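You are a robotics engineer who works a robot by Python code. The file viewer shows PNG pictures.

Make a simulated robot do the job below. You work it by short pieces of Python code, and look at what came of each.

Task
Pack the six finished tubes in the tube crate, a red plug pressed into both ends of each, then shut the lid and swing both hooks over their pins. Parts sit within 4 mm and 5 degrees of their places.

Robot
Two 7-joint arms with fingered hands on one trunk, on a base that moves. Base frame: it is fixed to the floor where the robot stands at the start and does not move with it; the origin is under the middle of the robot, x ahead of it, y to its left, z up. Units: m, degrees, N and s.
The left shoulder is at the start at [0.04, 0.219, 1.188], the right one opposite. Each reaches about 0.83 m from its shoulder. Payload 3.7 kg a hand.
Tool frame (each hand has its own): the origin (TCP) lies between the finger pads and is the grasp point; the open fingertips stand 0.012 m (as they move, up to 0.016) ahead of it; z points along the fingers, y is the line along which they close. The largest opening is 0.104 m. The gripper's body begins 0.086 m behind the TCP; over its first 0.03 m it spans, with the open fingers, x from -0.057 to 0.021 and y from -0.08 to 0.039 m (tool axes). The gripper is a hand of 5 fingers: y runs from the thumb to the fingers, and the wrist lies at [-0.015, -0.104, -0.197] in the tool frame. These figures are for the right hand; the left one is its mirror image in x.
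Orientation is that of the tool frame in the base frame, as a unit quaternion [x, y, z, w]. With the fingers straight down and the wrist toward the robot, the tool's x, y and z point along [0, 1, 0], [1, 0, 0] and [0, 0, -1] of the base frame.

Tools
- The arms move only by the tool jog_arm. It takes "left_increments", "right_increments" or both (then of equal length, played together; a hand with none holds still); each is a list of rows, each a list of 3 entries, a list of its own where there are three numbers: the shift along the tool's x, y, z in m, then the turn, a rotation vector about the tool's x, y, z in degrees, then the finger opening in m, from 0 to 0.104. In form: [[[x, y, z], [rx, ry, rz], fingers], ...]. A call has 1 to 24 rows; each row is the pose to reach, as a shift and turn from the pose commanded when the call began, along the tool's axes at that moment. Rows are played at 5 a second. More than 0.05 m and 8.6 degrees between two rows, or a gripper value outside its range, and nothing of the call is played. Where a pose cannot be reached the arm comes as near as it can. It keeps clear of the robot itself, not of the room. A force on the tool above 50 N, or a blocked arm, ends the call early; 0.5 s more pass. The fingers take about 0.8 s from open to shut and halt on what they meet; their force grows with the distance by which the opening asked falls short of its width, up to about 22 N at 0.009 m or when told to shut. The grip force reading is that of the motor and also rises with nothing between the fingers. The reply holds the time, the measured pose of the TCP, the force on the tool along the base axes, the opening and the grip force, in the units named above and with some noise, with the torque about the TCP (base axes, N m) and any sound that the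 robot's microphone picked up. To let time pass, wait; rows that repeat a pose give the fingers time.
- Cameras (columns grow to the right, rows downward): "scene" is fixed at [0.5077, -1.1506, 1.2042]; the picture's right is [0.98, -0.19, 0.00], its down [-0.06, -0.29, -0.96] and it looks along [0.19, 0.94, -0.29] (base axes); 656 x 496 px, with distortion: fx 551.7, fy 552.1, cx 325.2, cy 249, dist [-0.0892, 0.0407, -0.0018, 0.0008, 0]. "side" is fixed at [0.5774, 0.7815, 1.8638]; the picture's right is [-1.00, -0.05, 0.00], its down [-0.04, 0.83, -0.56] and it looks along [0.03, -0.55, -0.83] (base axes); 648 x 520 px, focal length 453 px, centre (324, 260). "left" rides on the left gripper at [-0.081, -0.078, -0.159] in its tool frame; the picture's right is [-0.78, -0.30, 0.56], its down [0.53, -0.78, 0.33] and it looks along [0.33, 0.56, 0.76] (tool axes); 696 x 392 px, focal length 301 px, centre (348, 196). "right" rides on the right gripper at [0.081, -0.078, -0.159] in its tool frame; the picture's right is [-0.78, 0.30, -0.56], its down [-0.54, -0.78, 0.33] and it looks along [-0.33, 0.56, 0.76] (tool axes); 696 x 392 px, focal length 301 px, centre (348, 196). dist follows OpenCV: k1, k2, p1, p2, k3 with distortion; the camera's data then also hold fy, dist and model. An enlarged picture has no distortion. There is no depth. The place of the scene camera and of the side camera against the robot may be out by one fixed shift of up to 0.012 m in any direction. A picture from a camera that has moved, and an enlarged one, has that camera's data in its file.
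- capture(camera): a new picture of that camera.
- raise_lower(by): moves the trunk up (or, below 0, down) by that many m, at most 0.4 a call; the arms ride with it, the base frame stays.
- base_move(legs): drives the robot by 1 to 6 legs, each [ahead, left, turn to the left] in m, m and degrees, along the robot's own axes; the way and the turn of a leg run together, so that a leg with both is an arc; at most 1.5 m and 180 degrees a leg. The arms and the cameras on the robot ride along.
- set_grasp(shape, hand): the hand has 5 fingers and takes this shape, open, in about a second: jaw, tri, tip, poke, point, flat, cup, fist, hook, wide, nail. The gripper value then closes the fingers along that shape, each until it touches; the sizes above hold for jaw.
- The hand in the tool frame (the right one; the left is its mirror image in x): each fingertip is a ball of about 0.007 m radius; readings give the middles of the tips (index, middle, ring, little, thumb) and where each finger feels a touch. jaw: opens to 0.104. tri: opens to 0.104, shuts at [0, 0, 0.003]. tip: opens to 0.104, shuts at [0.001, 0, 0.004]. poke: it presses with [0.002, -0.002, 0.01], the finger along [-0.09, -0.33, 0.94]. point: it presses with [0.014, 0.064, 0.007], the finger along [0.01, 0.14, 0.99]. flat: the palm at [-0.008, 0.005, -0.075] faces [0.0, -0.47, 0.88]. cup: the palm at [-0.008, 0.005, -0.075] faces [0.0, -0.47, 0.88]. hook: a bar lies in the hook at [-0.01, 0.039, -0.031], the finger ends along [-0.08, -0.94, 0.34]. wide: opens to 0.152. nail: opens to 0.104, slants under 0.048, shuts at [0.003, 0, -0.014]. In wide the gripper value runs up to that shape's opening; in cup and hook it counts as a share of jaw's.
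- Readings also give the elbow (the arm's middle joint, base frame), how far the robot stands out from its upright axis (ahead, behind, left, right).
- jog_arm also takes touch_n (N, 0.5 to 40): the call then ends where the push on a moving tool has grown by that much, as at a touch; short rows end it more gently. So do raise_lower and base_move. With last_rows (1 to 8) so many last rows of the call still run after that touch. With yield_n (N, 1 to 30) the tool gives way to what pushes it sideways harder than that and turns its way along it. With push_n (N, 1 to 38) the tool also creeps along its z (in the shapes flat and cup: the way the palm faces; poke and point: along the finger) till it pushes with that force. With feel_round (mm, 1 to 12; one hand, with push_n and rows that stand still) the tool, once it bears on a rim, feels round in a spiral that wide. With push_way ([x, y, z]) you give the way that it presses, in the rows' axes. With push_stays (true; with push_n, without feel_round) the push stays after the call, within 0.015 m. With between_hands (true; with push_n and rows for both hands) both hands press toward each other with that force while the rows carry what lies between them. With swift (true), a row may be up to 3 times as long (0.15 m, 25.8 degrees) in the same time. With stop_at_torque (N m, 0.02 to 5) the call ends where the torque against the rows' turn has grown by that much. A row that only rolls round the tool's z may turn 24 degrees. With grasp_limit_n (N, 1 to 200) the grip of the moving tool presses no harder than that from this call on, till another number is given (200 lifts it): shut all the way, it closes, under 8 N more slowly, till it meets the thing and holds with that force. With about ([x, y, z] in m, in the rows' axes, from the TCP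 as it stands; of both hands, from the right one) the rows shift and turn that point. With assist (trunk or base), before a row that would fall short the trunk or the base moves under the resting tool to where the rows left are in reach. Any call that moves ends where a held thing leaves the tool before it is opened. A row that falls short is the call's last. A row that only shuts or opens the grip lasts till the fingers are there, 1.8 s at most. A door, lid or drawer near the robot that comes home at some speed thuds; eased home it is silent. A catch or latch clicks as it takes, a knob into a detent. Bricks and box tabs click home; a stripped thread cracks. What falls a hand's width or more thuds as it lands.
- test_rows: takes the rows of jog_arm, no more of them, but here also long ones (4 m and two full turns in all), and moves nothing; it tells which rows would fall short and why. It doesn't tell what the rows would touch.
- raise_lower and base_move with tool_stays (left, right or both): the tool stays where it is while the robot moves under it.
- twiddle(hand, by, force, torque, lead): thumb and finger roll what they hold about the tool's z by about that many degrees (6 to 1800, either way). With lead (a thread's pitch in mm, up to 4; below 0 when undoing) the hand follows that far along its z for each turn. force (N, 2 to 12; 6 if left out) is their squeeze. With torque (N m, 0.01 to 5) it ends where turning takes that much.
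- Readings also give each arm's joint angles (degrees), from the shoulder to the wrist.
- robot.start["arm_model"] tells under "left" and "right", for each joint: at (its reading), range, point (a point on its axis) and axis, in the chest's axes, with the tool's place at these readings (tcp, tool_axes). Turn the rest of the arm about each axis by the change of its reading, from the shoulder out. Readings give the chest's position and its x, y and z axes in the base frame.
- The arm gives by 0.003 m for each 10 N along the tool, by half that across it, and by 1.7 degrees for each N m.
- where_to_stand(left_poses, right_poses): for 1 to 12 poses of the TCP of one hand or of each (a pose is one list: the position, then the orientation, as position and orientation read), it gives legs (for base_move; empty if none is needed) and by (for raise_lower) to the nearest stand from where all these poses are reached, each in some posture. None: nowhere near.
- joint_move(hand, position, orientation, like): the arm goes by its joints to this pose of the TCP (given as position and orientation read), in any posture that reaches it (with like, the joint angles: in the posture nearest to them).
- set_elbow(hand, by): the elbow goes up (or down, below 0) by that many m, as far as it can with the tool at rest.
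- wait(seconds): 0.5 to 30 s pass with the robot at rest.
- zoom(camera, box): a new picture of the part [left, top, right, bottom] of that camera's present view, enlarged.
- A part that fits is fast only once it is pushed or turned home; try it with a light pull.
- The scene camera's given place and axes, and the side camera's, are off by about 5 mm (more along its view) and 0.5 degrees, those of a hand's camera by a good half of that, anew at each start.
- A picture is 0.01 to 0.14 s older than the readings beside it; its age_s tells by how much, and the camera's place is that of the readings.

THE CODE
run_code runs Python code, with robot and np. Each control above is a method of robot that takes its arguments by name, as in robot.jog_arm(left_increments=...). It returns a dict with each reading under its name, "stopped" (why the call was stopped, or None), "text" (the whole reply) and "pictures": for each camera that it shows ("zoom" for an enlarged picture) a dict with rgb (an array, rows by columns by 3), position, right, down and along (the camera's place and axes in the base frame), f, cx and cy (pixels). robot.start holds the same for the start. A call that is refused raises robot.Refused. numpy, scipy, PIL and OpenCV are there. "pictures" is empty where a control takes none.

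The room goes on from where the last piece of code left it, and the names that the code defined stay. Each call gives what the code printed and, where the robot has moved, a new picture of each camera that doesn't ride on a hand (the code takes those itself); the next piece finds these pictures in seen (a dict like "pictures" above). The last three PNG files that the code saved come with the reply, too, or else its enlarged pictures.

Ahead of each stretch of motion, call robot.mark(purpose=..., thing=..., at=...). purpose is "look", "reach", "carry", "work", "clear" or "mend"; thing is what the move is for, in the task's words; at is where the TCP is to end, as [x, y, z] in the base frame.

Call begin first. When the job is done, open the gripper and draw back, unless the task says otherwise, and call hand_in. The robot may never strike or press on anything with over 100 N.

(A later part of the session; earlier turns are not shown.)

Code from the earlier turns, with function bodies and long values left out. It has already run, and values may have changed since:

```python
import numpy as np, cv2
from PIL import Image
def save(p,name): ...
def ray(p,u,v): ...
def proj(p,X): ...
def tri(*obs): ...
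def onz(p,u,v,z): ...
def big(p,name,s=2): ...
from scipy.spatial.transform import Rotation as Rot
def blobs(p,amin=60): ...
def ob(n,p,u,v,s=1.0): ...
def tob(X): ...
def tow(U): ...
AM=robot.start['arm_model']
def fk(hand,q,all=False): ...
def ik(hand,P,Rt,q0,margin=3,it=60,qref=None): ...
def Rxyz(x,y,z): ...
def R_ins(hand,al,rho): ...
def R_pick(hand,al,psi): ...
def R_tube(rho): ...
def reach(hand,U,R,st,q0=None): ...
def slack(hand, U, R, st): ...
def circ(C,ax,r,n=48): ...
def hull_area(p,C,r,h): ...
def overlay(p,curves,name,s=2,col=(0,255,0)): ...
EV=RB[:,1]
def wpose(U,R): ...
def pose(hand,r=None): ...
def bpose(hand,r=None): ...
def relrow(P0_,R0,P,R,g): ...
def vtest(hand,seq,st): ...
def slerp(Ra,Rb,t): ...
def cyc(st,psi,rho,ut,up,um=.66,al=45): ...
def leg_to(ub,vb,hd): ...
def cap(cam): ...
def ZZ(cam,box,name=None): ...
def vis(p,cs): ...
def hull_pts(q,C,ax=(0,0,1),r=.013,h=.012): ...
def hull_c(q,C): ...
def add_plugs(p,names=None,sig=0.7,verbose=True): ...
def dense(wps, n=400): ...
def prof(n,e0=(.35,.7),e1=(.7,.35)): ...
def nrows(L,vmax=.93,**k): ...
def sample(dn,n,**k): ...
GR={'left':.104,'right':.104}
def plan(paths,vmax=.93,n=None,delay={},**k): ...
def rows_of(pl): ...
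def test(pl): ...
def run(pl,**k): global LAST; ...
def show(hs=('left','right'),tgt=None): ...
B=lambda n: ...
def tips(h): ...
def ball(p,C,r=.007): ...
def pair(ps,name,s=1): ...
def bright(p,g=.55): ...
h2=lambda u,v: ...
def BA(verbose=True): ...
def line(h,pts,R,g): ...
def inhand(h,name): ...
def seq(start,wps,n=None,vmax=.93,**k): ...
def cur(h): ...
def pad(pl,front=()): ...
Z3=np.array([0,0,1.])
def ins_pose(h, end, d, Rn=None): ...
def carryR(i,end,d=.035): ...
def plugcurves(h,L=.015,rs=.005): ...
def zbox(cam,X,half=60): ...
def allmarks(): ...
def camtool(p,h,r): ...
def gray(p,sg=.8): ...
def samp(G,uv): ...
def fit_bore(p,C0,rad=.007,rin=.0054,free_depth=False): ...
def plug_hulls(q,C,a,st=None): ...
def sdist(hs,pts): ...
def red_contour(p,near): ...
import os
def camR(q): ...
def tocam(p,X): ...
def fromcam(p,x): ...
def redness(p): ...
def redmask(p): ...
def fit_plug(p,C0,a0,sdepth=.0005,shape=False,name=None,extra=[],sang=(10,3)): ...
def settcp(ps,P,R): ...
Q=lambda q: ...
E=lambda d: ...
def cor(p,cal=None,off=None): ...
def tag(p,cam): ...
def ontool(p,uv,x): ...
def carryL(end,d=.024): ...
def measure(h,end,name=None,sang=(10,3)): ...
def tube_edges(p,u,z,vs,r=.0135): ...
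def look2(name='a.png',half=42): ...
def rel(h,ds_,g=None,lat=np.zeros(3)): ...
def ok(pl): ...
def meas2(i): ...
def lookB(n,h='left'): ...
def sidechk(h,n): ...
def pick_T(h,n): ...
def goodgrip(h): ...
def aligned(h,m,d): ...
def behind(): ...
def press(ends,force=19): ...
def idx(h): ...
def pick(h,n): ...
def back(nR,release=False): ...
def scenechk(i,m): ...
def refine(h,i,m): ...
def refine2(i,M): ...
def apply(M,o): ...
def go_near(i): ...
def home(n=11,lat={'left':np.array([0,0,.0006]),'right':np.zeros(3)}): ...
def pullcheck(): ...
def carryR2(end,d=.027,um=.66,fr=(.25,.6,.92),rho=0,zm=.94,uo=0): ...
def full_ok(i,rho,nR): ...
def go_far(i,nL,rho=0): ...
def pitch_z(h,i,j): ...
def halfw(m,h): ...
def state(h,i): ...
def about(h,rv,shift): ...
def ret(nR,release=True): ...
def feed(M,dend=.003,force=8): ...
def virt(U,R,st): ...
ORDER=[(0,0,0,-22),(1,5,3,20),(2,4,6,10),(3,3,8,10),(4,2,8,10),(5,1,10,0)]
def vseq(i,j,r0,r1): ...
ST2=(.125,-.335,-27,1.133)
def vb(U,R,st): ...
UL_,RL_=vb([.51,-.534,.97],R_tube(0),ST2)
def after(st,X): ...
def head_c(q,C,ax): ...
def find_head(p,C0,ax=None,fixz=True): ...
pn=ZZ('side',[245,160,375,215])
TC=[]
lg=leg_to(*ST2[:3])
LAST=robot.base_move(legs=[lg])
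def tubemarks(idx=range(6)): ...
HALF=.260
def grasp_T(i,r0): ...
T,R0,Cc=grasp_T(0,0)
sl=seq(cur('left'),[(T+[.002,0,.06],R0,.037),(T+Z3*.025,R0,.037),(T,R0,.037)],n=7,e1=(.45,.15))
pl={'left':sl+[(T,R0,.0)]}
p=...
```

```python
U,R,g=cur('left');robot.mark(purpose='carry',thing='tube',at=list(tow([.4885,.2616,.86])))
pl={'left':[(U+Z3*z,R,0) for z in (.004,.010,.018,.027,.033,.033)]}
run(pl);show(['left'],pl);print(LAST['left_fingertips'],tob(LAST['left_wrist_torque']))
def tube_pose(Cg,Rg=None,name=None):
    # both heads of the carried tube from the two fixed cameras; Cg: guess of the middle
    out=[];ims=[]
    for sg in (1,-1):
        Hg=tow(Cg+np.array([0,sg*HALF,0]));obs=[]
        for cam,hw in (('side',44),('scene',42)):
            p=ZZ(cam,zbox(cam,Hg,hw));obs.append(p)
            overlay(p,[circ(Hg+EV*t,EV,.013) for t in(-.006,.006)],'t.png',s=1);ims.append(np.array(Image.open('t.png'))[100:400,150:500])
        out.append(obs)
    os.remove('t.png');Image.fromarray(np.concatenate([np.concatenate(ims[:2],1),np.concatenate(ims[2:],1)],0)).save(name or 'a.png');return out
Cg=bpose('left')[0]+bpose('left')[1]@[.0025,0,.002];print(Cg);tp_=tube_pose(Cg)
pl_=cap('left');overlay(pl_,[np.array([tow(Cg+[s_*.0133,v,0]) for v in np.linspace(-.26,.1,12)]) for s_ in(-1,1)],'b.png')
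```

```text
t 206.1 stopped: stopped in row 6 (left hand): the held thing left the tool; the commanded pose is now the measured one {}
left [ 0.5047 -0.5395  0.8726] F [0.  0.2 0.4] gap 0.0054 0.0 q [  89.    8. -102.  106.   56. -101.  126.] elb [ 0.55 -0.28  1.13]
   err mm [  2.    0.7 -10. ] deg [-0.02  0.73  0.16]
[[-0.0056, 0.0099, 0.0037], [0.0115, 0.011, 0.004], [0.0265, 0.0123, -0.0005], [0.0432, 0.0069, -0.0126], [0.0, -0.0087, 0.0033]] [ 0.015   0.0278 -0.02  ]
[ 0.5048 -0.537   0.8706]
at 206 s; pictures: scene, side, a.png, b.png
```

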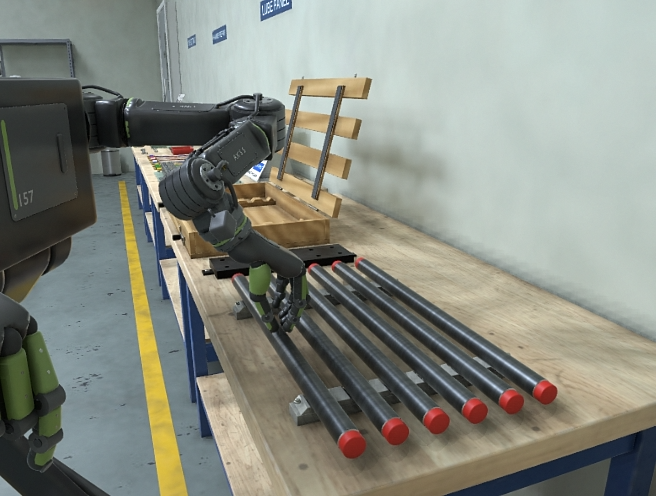

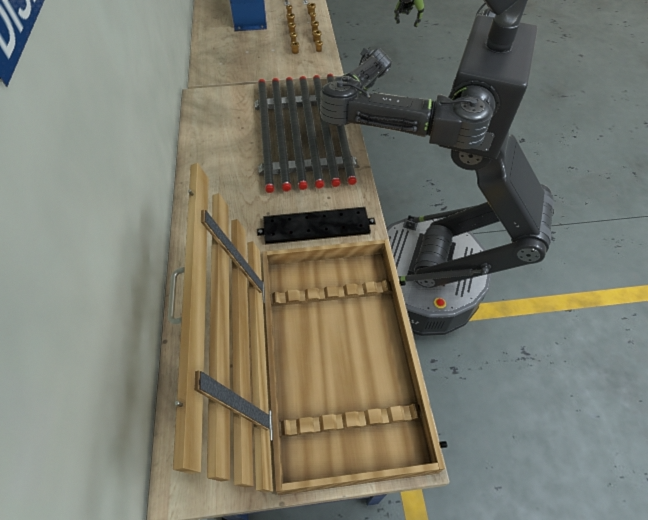

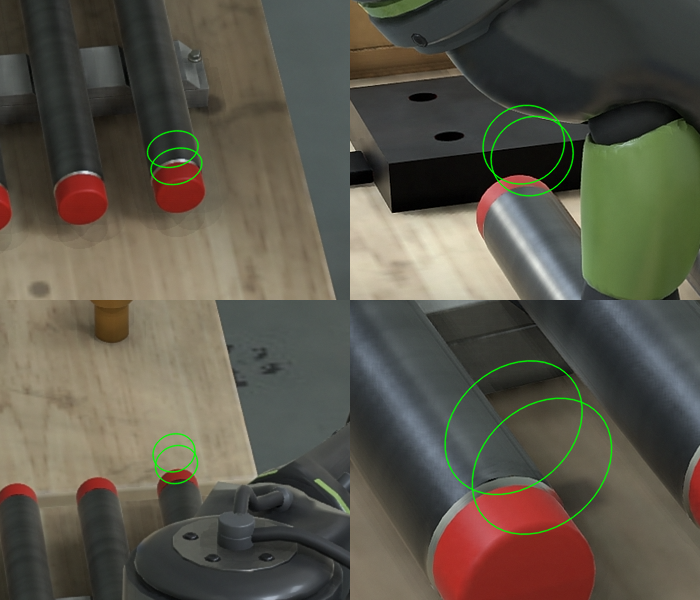

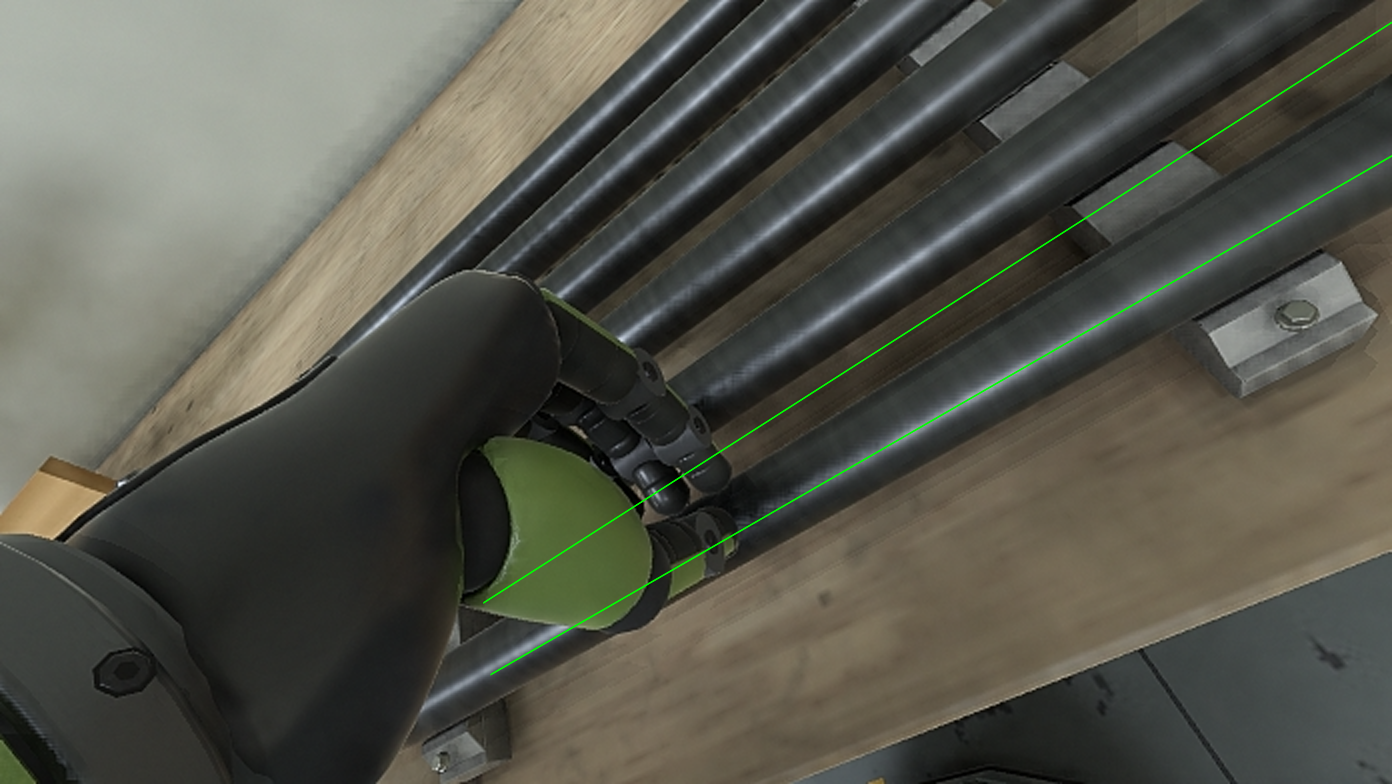

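```python
import inspect
p1=cap('scene');p2=cap('side');p3=cap('left')
save(p1,'a.png');save(p2,'b.png');save(p3,'c.png')
```

```text
at 206 s; pictures: a.png, b.png, c.png
```

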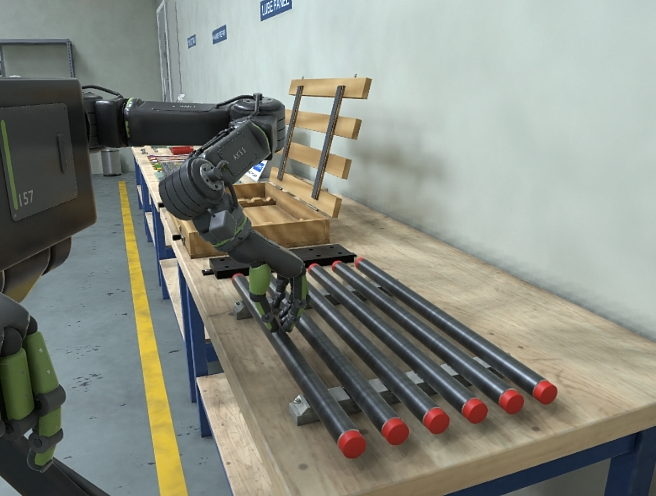

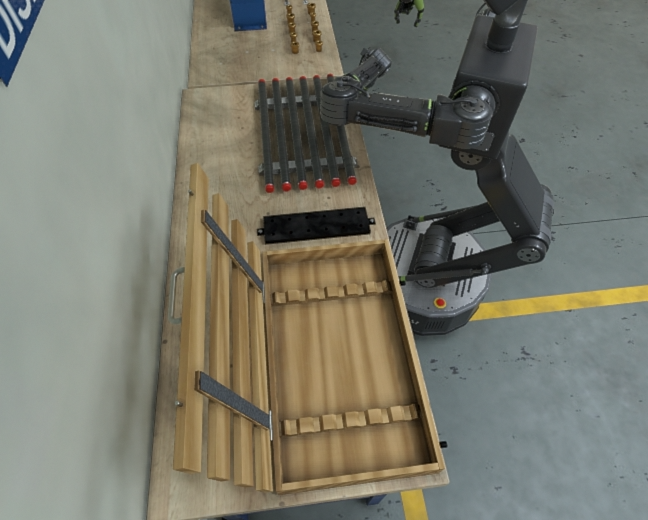

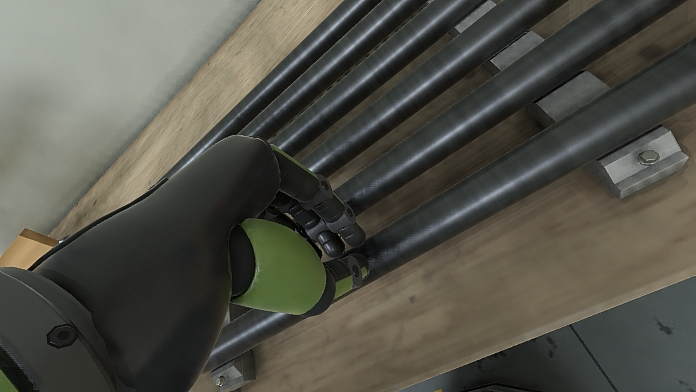

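```python
print(pl_['tcp'], tob(pl_['tcp'][0]))
save(pl_,'a.png')
print(type(tp_), len(tp_) if hasattr(tp_,'__len__') else None)
print(ORDER,ST2,TC)
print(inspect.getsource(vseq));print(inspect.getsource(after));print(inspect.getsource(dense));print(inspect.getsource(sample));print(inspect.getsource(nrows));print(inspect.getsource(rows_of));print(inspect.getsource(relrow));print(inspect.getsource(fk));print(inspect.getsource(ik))
P=pose('left')[0]
ZZ('scene',zbox('scene',P+[0,0,.0],50),'b.png')
```

```text
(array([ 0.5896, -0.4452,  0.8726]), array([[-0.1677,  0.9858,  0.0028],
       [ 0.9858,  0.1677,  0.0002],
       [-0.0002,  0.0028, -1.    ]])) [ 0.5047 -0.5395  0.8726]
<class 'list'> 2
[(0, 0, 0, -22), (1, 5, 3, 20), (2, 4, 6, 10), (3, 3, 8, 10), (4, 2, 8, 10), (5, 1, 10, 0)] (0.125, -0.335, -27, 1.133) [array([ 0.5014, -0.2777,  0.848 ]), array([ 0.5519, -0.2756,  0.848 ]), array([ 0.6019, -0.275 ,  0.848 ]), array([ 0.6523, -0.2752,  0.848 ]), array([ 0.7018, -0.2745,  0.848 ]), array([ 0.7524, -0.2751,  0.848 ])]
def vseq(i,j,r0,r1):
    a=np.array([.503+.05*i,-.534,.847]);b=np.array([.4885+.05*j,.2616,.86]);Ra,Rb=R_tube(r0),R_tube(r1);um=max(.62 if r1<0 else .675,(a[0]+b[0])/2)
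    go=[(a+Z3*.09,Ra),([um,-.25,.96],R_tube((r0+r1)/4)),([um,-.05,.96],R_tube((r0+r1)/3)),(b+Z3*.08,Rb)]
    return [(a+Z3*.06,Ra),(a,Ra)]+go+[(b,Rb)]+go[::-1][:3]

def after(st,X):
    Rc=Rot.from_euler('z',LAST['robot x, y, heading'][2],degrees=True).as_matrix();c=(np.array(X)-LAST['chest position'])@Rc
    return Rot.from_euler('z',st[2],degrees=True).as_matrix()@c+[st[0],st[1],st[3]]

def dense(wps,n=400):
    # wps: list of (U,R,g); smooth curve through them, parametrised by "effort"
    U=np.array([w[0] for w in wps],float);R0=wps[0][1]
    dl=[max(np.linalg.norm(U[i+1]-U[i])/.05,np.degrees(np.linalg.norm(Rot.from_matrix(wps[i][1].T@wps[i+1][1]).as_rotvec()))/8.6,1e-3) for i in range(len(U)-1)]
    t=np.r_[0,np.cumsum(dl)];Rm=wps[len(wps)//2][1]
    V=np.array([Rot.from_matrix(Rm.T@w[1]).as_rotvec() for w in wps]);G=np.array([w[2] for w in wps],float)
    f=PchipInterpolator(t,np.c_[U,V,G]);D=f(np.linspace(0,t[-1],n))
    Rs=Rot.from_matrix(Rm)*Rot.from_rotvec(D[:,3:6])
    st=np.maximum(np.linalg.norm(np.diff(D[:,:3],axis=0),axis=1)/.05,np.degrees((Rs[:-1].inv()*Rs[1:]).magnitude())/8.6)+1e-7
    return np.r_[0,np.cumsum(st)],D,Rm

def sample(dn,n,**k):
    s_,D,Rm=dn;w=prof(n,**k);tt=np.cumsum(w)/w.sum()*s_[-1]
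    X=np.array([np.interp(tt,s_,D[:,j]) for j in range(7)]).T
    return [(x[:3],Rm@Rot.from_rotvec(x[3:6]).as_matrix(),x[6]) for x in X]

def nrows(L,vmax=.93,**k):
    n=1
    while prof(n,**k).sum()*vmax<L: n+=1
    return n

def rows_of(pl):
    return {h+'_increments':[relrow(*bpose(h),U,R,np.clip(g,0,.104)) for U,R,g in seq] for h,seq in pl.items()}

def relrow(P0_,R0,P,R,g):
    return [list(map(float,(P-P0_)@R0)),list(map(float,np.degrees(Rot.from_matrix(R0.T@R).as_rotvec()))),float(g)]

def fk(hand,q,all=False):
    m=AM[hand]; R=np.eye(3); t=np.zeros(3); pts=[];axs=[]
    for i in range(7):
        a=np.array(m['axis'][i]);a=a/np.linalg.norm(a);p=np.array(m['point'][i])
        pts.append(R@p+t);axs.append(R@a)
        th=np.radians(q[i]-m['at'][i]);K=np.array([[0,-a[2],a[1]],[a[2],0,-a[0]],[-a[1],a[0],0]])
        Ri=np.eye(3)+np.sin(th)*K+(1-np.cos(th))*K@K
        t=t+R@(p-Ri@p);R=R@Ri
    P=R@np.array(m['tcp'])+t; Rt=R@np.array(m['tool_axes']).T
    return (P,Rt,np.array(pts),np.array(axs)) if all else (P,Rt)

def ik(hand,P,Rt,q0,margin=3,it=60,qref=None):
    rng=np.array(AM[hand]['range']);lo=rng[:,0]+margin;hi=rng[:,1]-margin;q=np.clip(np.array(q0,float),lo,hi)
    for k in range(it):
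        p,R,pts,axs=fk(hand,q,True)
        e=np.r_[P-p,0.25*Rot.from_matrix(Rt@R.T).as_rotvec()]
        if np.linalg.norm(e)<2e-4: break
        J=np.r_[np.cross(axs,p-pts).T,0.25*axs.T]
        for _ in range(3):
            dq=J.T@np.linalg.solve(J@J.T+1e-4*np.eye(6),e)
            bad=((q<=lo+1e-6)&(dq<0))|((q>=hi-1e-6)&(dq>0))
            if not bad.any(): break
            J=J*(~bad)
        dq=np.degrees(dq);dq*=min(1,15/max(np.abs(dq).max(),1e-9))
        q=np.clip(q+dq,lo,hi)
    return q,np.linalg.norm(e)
at 206 s; pictures: a.png, b.png
```

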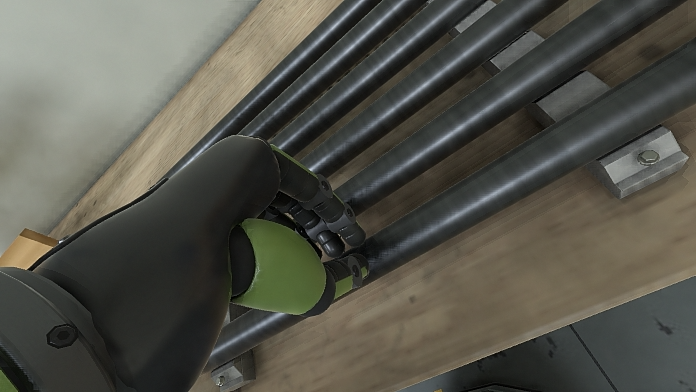

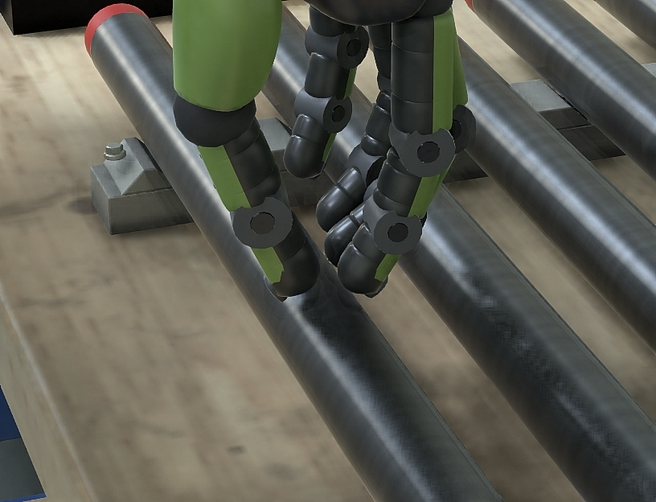

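```python
def grasp_T(i,r0,dz=-.0055):
    R=R_tube(r0);C=np.array([TC[i][0]+.0006,TC[i][1]-HALF,.8478]);return C-R@np.array([.004,0,dz]),R,C
T,R,C=grasp_T(0,20)
preU=T-R[:,2]*.028
pl={'left':seq(cur('left'),[(preU,R,.034)],n=5)}
ok(pl)
pl2={'left':pl['left']+seq((preU,R,.034),[(T,R,.034)],n=5)}
ok(pl2)
print(T,preU,AM['left']['range'])
```

```text
5 ['every row is in reach']
10 ['every row is in reach']
[ 0.5038 -0.5417  0.8426] [ 0.4943 -0.5417  0.8689] [[-66.0, 170.0], [-23.0, 147.0], [-147.0, 147.0], [2.0, 144.0], [-164.0, 164.0], [-115.0, 115.0], [-172.0, 172.0]]
at 206 s; pictures: scene, side
```

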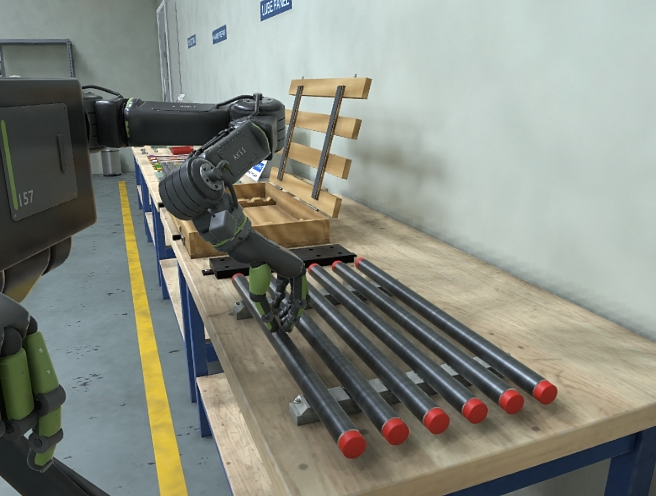

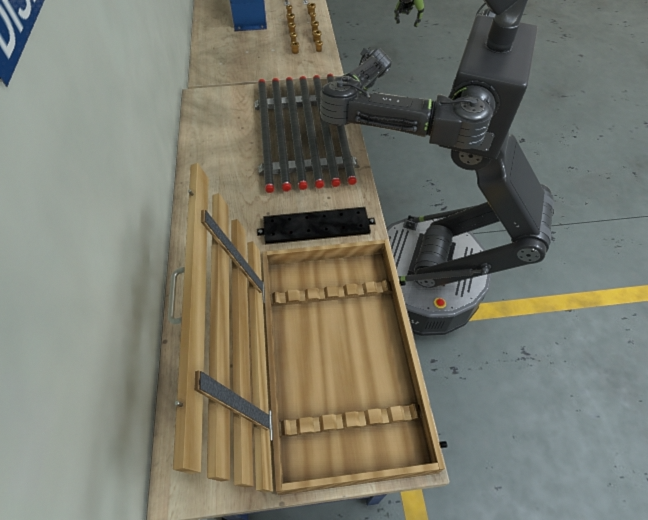

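```python
robot.mark(purpose='mend',thing='first finished tube (grip it anew, deeper)',at=list(map(float,tow(T))))
pl={'left':seq(cur('left'),[(preU+[0,0,.002],R,.035)],n=5)}
run(pl);show(('left',),pl);print(LAST['left_fingertips'])
P=pose('left')[0]
p=ZZ('scene',zbox('scene',tow(C)+[0,0,.015],45))
overlay(p,[circ(tow(C+[du,dv,0]),EV,.0133) for du in (0,.05) for dv in (-.002,)]+[ball(p,t,.007) if False else t for t in tips('left')],'a.png',s=1)
save(cap('left'),'b.png')
```

```text
t 207.5 stopped: None {}
left [ 0.4937 -0.5428  0.871 ] F [-0.1  0.  -0.5] gap 0.0352 0.0 q [  89.   -3. -111.  108.   45. -114.  137.] elb [ 0.53 -0.33  1.13]
   err mm [-0.5 -1.1  0.1] deg [ 0.13  0.05 -0.27]
[[-0.0055, 0.0241, 0.0044], [0.0103, 0.0238, 0.004], [0.027, 0.0243, 0.0003], [0.043, 0.0276, -0.0115], [0.0001, -0.0253, 0.0032]]
at 207 s; pictures: scene, side, a.png, b.png
```

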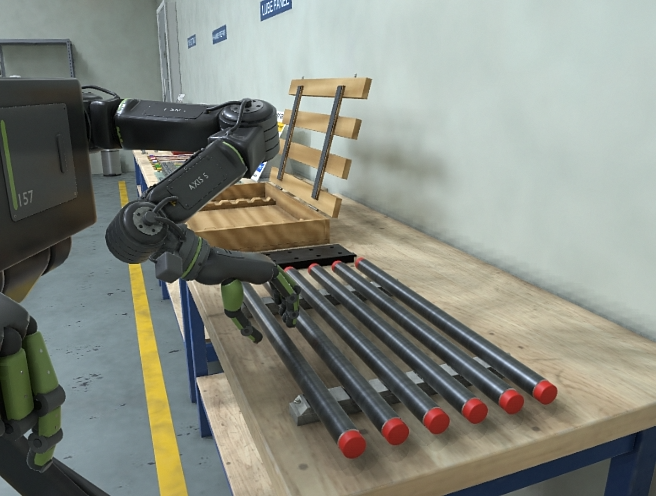

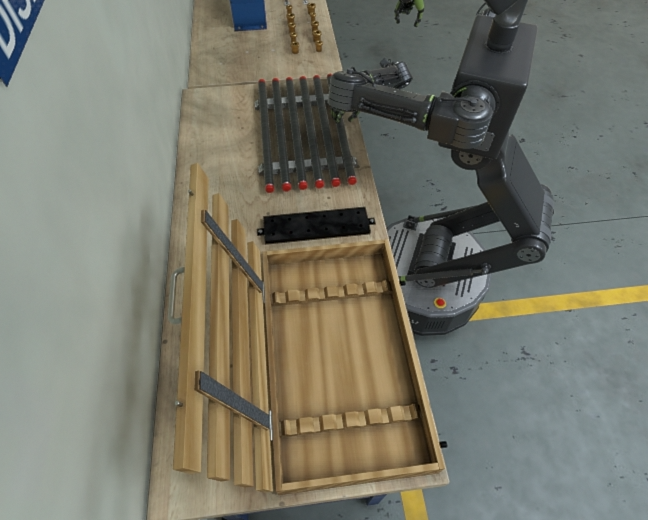

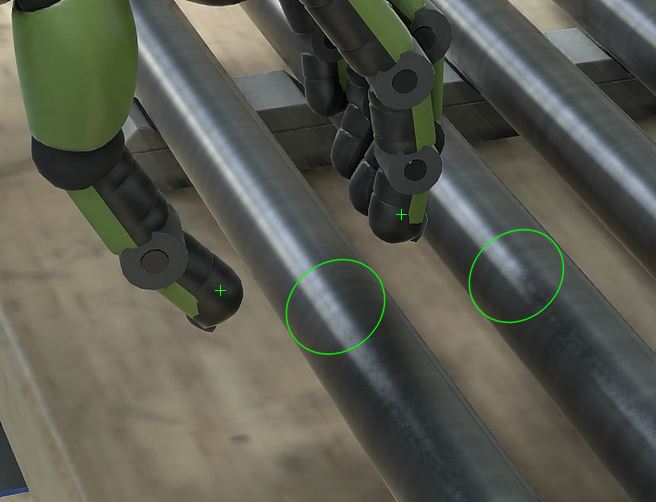

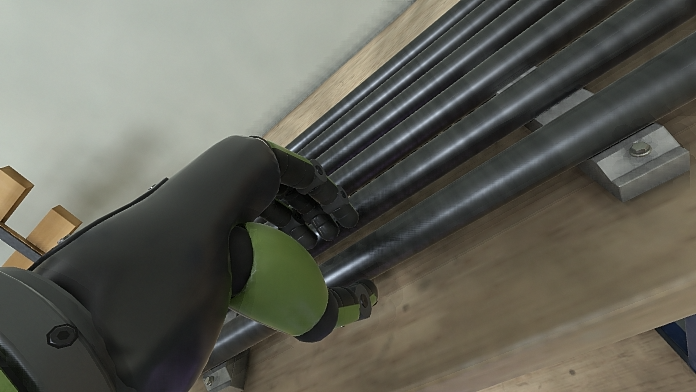

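```python
T,R,C=grasp_T(0,19,-.0055)
pl={'left':seq(cur('left'),[(T,R,.033)],n=6)}
run(pl,touch_n=4);show(('left',),pl);print(LAST['left_fingertips'])
def gpic(C,name='a.png',cam='scene',hw=45):
    p=ZZ(cam,zbox(cam,tow(C)+[0,0,.012],hw))
    overlay(p,[circ(tow(C+[du,-.002,0]),EV,.0133) for du in (0,.05)]+tips('left'),name,s=1)
gpic(C)
U,Rr=bpose('left');print('tube in tool',(C-U)@Rr)
```

```text
t 209.3 stopped: None {}
left [ 0.5032 -0.541   0.8413] F [-0.7  0.1 -0.4] gap 0.0336 0.1 q [  83.   -1. -111.  105.   38. -113.  135.] elb [ 0.53 -0.32  1.09]
   err mm [-0.6  0.7 -1.3] deg [-0.21  0.07  0.31]
[[-0.005, 0.0231, 0.0035], [0.0109, 0.0228, 0.004], [0.0273, 0.0244, -0.0003], [0.043, 0.0276, -0.0115], [0.0001, -0.0253, 0.0032]]
tube in tool [ 0.0033  0.001  -0.0065]
at 209 s; pictures: scene, side, a.png
```

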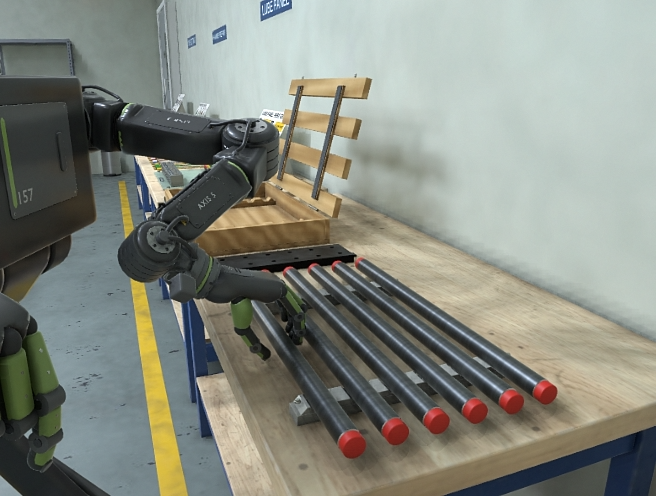

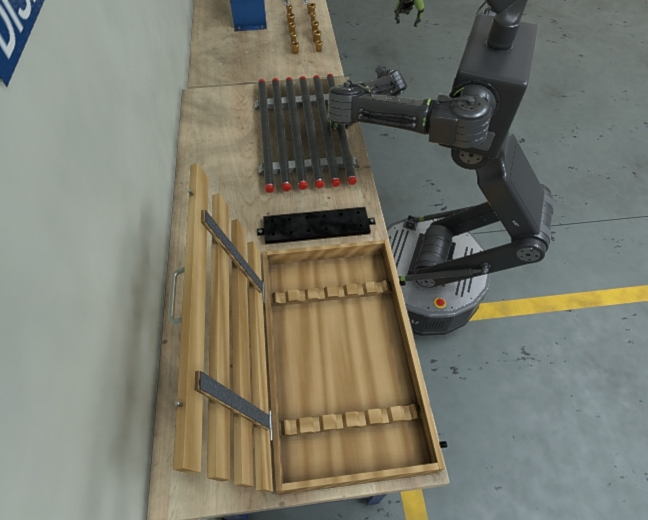

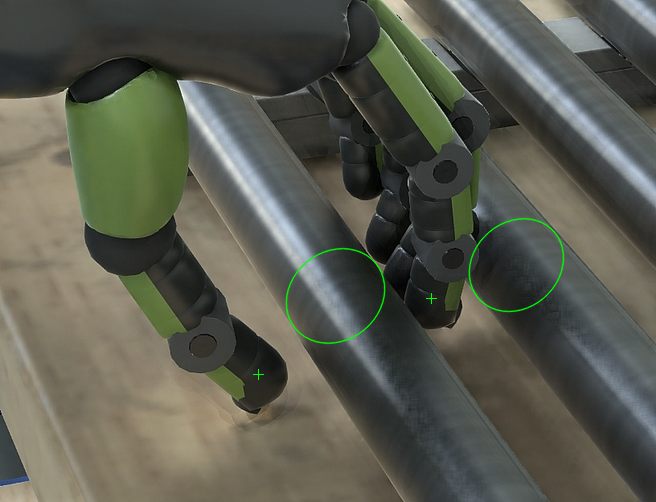

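```python
U,Rr=bpose('left')
LAST=robot.jog_arm(left_increments=[[[0,0,0],[0,0,0],0.0]]*2,grasp_limit_n=200);GR['left']=0
show(('left',));print(LAST['text'])
gpic(C)
U,Rr=bpose('left');print('tube in tool',(C-U)@Rr)
```

```text
t 211.0 stopped: None {'left_touch': [[-0.0056, 0.0138, 0.0006], [0.01, 0.0129, 0.0005], [0.0271, 0.0146, -0.0015], [0.0423, 0.0145, -0.0113], [-0.0017, -0.0107, -0.0024]]}
left [ 0.5048 -0.5408  0.84  ] F [3.2 0.3 0.1] gap 0.0177 22.3 q [  83.   -1. -112.  105.   38. -113.  134.] elb [ 0.53 -0.32  1.09]
time_s: 211.0
left_position: [0.5899, -0.4465, 0.84]
left_orientation: [0.636, 0.754, 0.128, 0.105]
left_wrist_force: [3.1, 0.8, 0.1]
left_mean force: [2.01, 0.33, 0.02]
left_wrist_torque: [0.11, 0.0, -0.26]
left_finger_gap: 0.0177
left_finger_force: 22.3
left_shape: jaw
left_fingertips: [[-0.0056, 0.0147, 0.0044], [0.0103, 0.016, 0.0037], [0.027, 0.0174, 0.0001], [0.0431, 0.0177, -0.0122], [-0.0007, -0.0141, 0.002]]
left_touch: [[-0.0056, 0.0138, 0.0006], [0.01, 0.0129, 0.0005], [0.0271, 0.0146, -0.0015], [0.0423, 0.0145, -0.0113], [-0.0017, -0.0107, -0.0024]]
left_joint angles: [82.6, -0.8, -111.5, 105.0, 38.1, -112.9, 134.4]
left_elbow: [0.574, -0.2247, 1.0906]
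right_position: [0.3655, -0.8385, 0.9825]
right_orientation: [0.805, 0.593, -0.003, 0.0]
right_wrist_force: [0.0, -0.9, 0.4]
right_mean force: [-0.04, 0.0, -0.03]
right_wrist_torque: [-0.01, -0.01, 0.0]
right_finger_gap: 0.049
right_finger_force: 0.1
right_shape: tip
right_fingertips: [[0.0002, 0.0317, 0.0041], [-0.0087, -0.0037, -0.0477], [-0.0249, -0.0067, -0.0554], [-0.0358, -0.0079, -0.0617], [0.0003, -0.0337, 0.0031]]
right_joint angles: [15.5, 137.4, -44.0, 126.2, 123.2, -14.1, -1.3]
right_elbow: [0.0451, -0.7317, 1.3569]
left joints allow a turn about the tool's z of: [110.0, -40.0]
trunk travel left (down, up): [-0.373, 0.098]
robot x, y, heading: [0.1768, -0.3095, -17.0]
stands out: [0.472, 0.359, 0.277, 0.525]
chest position: [0.1796, -0.3116, 1.1386]
chest axes: [[0.9567, -0.291, -0.0018], [0.291, 0.9567, 0.0019], [0.0012, -0.0023, 1.0]]
tube in tool [ 0.0032 -0.0002 -0.0083]
at 211 s; pictures: scene, side, a.png
```

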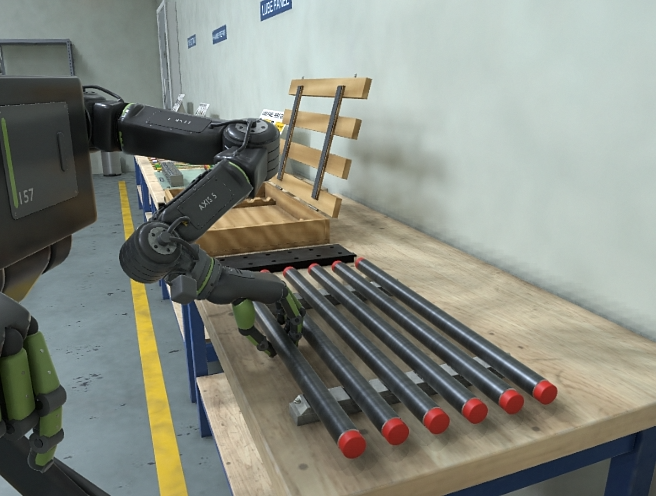

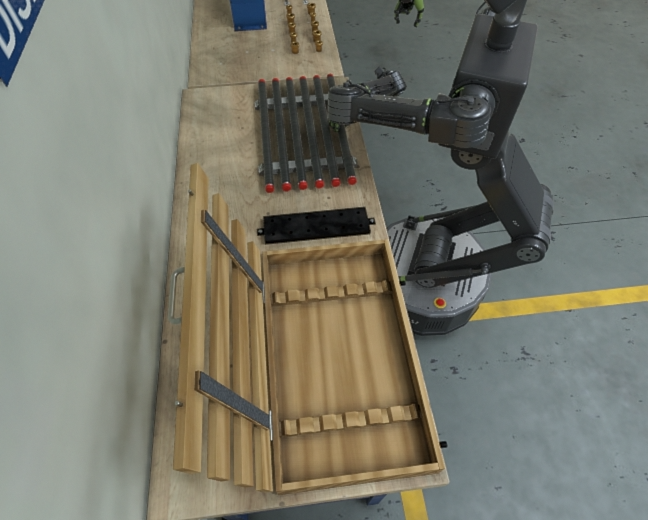

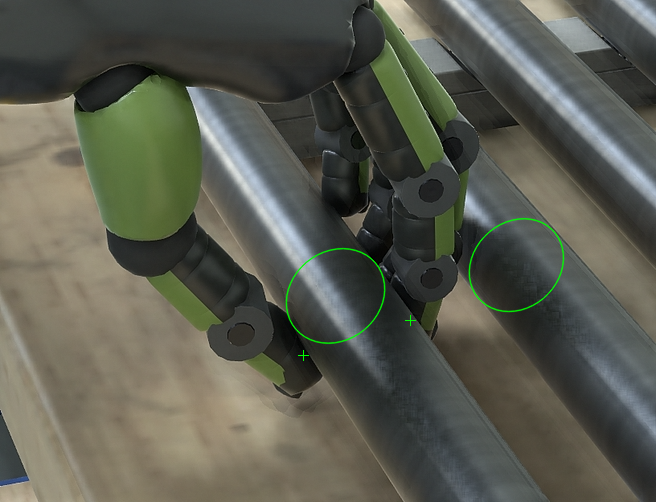

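```python
robot.mark(purpose='carry',thing='first finished tube',at=list(map(float,tow([.4885,.2616,.86]))))
U,Rr=bpose('left')
pl={'left':seq(cur('left'),[(U+[0,0,.04],R_tube(16),0)],n=6,e0=(.2,.4,.7))}
run(pl);show(('left',),pl);print(LAST['left_fingertips'],LAST['left_wrist_torque'])
U,Rr=bpose('left');Cg=U+Rr@np.array([.0035,.0005,-.008])
tp_=tube_pose(Cg,name='a.png');gpic(Cg,'b.png')
```

```text
t 212.7 stopped: None {'left_touch': [[-0.0059, 0.0103, 0.0012], [0.0107, 0.0113, 0.0016], [0.027, 0.0124, 0.0004], None, [-0.0006, -0.0134, -0.001]]}
left [ 0.5032 -0.5417  0.8821] F [  0.6  -0.3 -19.1] gap 0.0153 21.7 q [  91.    0. -108.  109.   48. -111.  135.] elb [ 0.53 -0.32  1.13]
   err mm [-1.7 -0.8  2.1] deg [-0.46  0.03  0.42]
[[-0.0063, 0.014, 0.0026], [0.0103, 0.016, 0.0037], [0.0268, 0.0166, -0.0004], [0.0417, 0.0126, -0.0122], [-0.0007, -0.0166, 0.0035]] [-0.11, -0.02, -0.07]
at 213 s; pictures: scene, side, a.png, b.png
```

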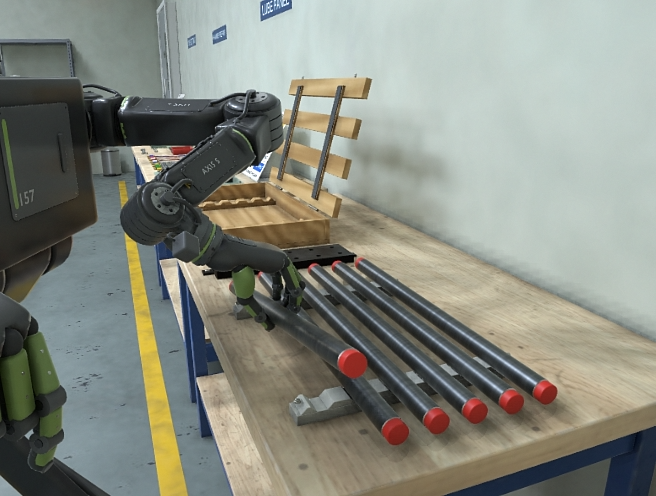

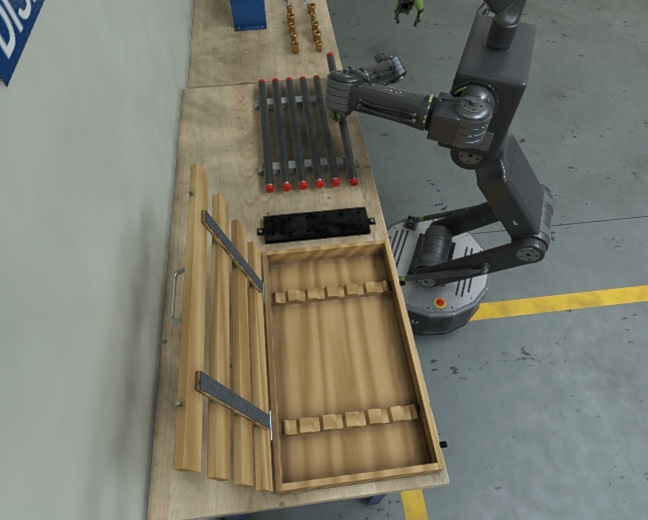

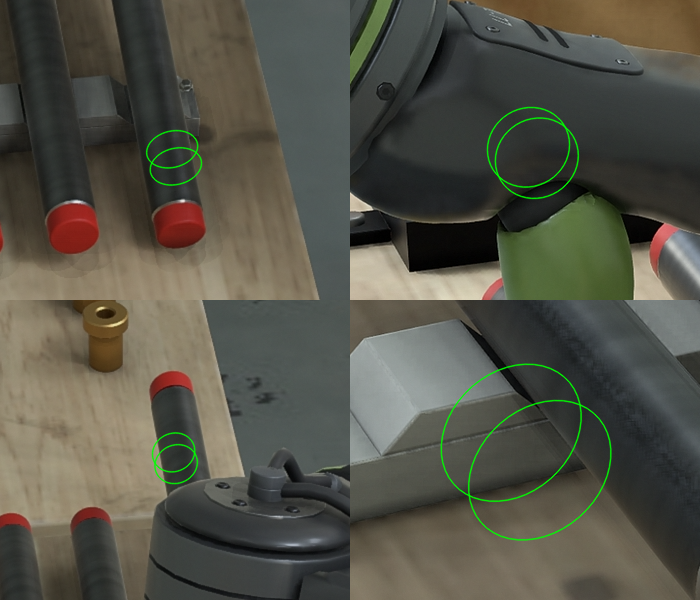

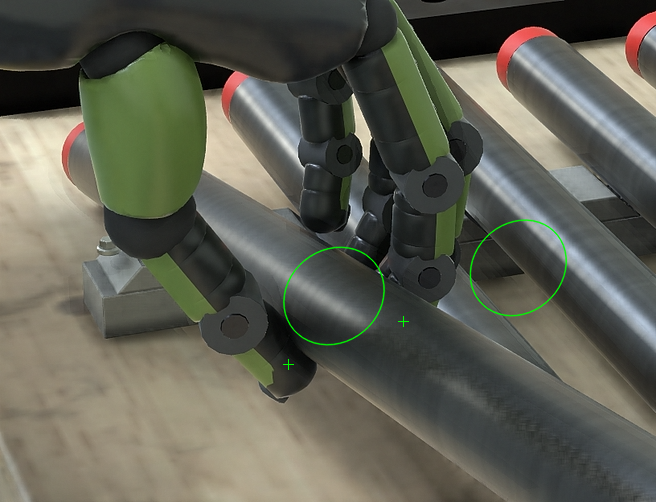

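```python
U,Rr=bpose('left');Cg=U+Rr@np.array([.005,-.001,-.008])
def headpics(Cg,ax,name):
    ims=[]
    for sg in (1,-1):
        Hg=tow(Cg+sg*HALF*ax);aw=tow(ax)
        for cam,hw in (('side',44),('scene',42)):
            p=ZZ(cam,zbox(cam,Hg,hw))
            overlay(p,[circ(Hg+aw*t,aw,.013) for t in(-.006,.006)],'t.png',s=1);ims.append(np.array(Image.open('t.png'))[100:400,150:500])
    os.remove('t.png');Image.fromarray(np.concatenate([np.concatenate(ims[:2],1),np.concatenate(ims[2:],1)],0)).save(name)
ax=np.array([0,np.cos(np.radians(10.5)),-np.sin(np.radians(10.5))])
print(Cg);headpics(Cg,ax,'a.png')
```

```text
[ 0.5    -0.5366  0.8895]
at 213 s; pictures: a.png
```

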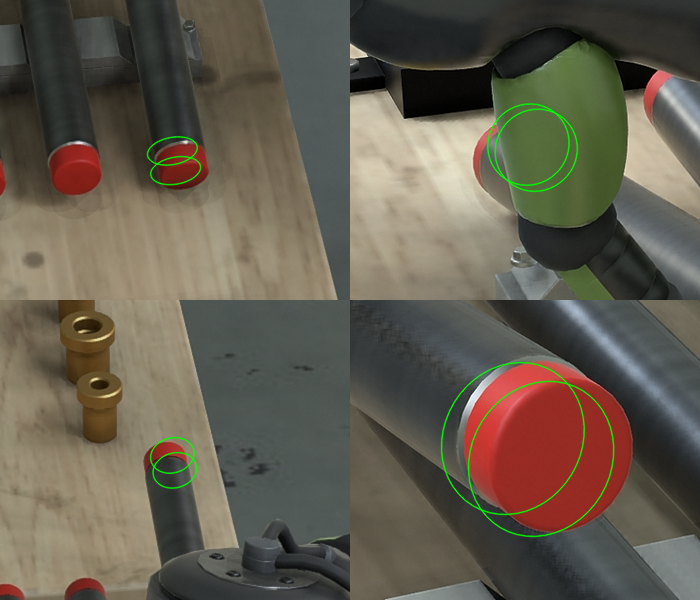

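```python
def rect(u0,u1,v0,v1,z): return np.array([tow([u0,v0,z]),tow([u1,v0,z]),tow([u1,v1,z]),tow([u0,v1,z])])
p=ZZ('side',[245,65,385,195])
overlay(p,[np.array([tow([.46,v,.84]),tow([.80,v,.84])]) for v in (-.335,-.36,-.385,-.685,-.71,-.735)],'a.png',s=2)
p=ZZ('side',[250,225,460,500])
overlay(p,[rect(.4577,.7694,v-.015,v+.015,.8537) for v in (.101,.422)]+[rect(.4577,.7694,-.011,.5343,.8823)],'b.png',s=2)
p=ZZ('scene',[270,350,420,463])
overlay(p,[np.array([tow([.46,v,.84]),tow([.80,v,.84])]) for v in (-.685,-.71,-.735)],'c.png',s=1)
```

```text
at 213 s; pictures: a.png, b.png, c.png
```

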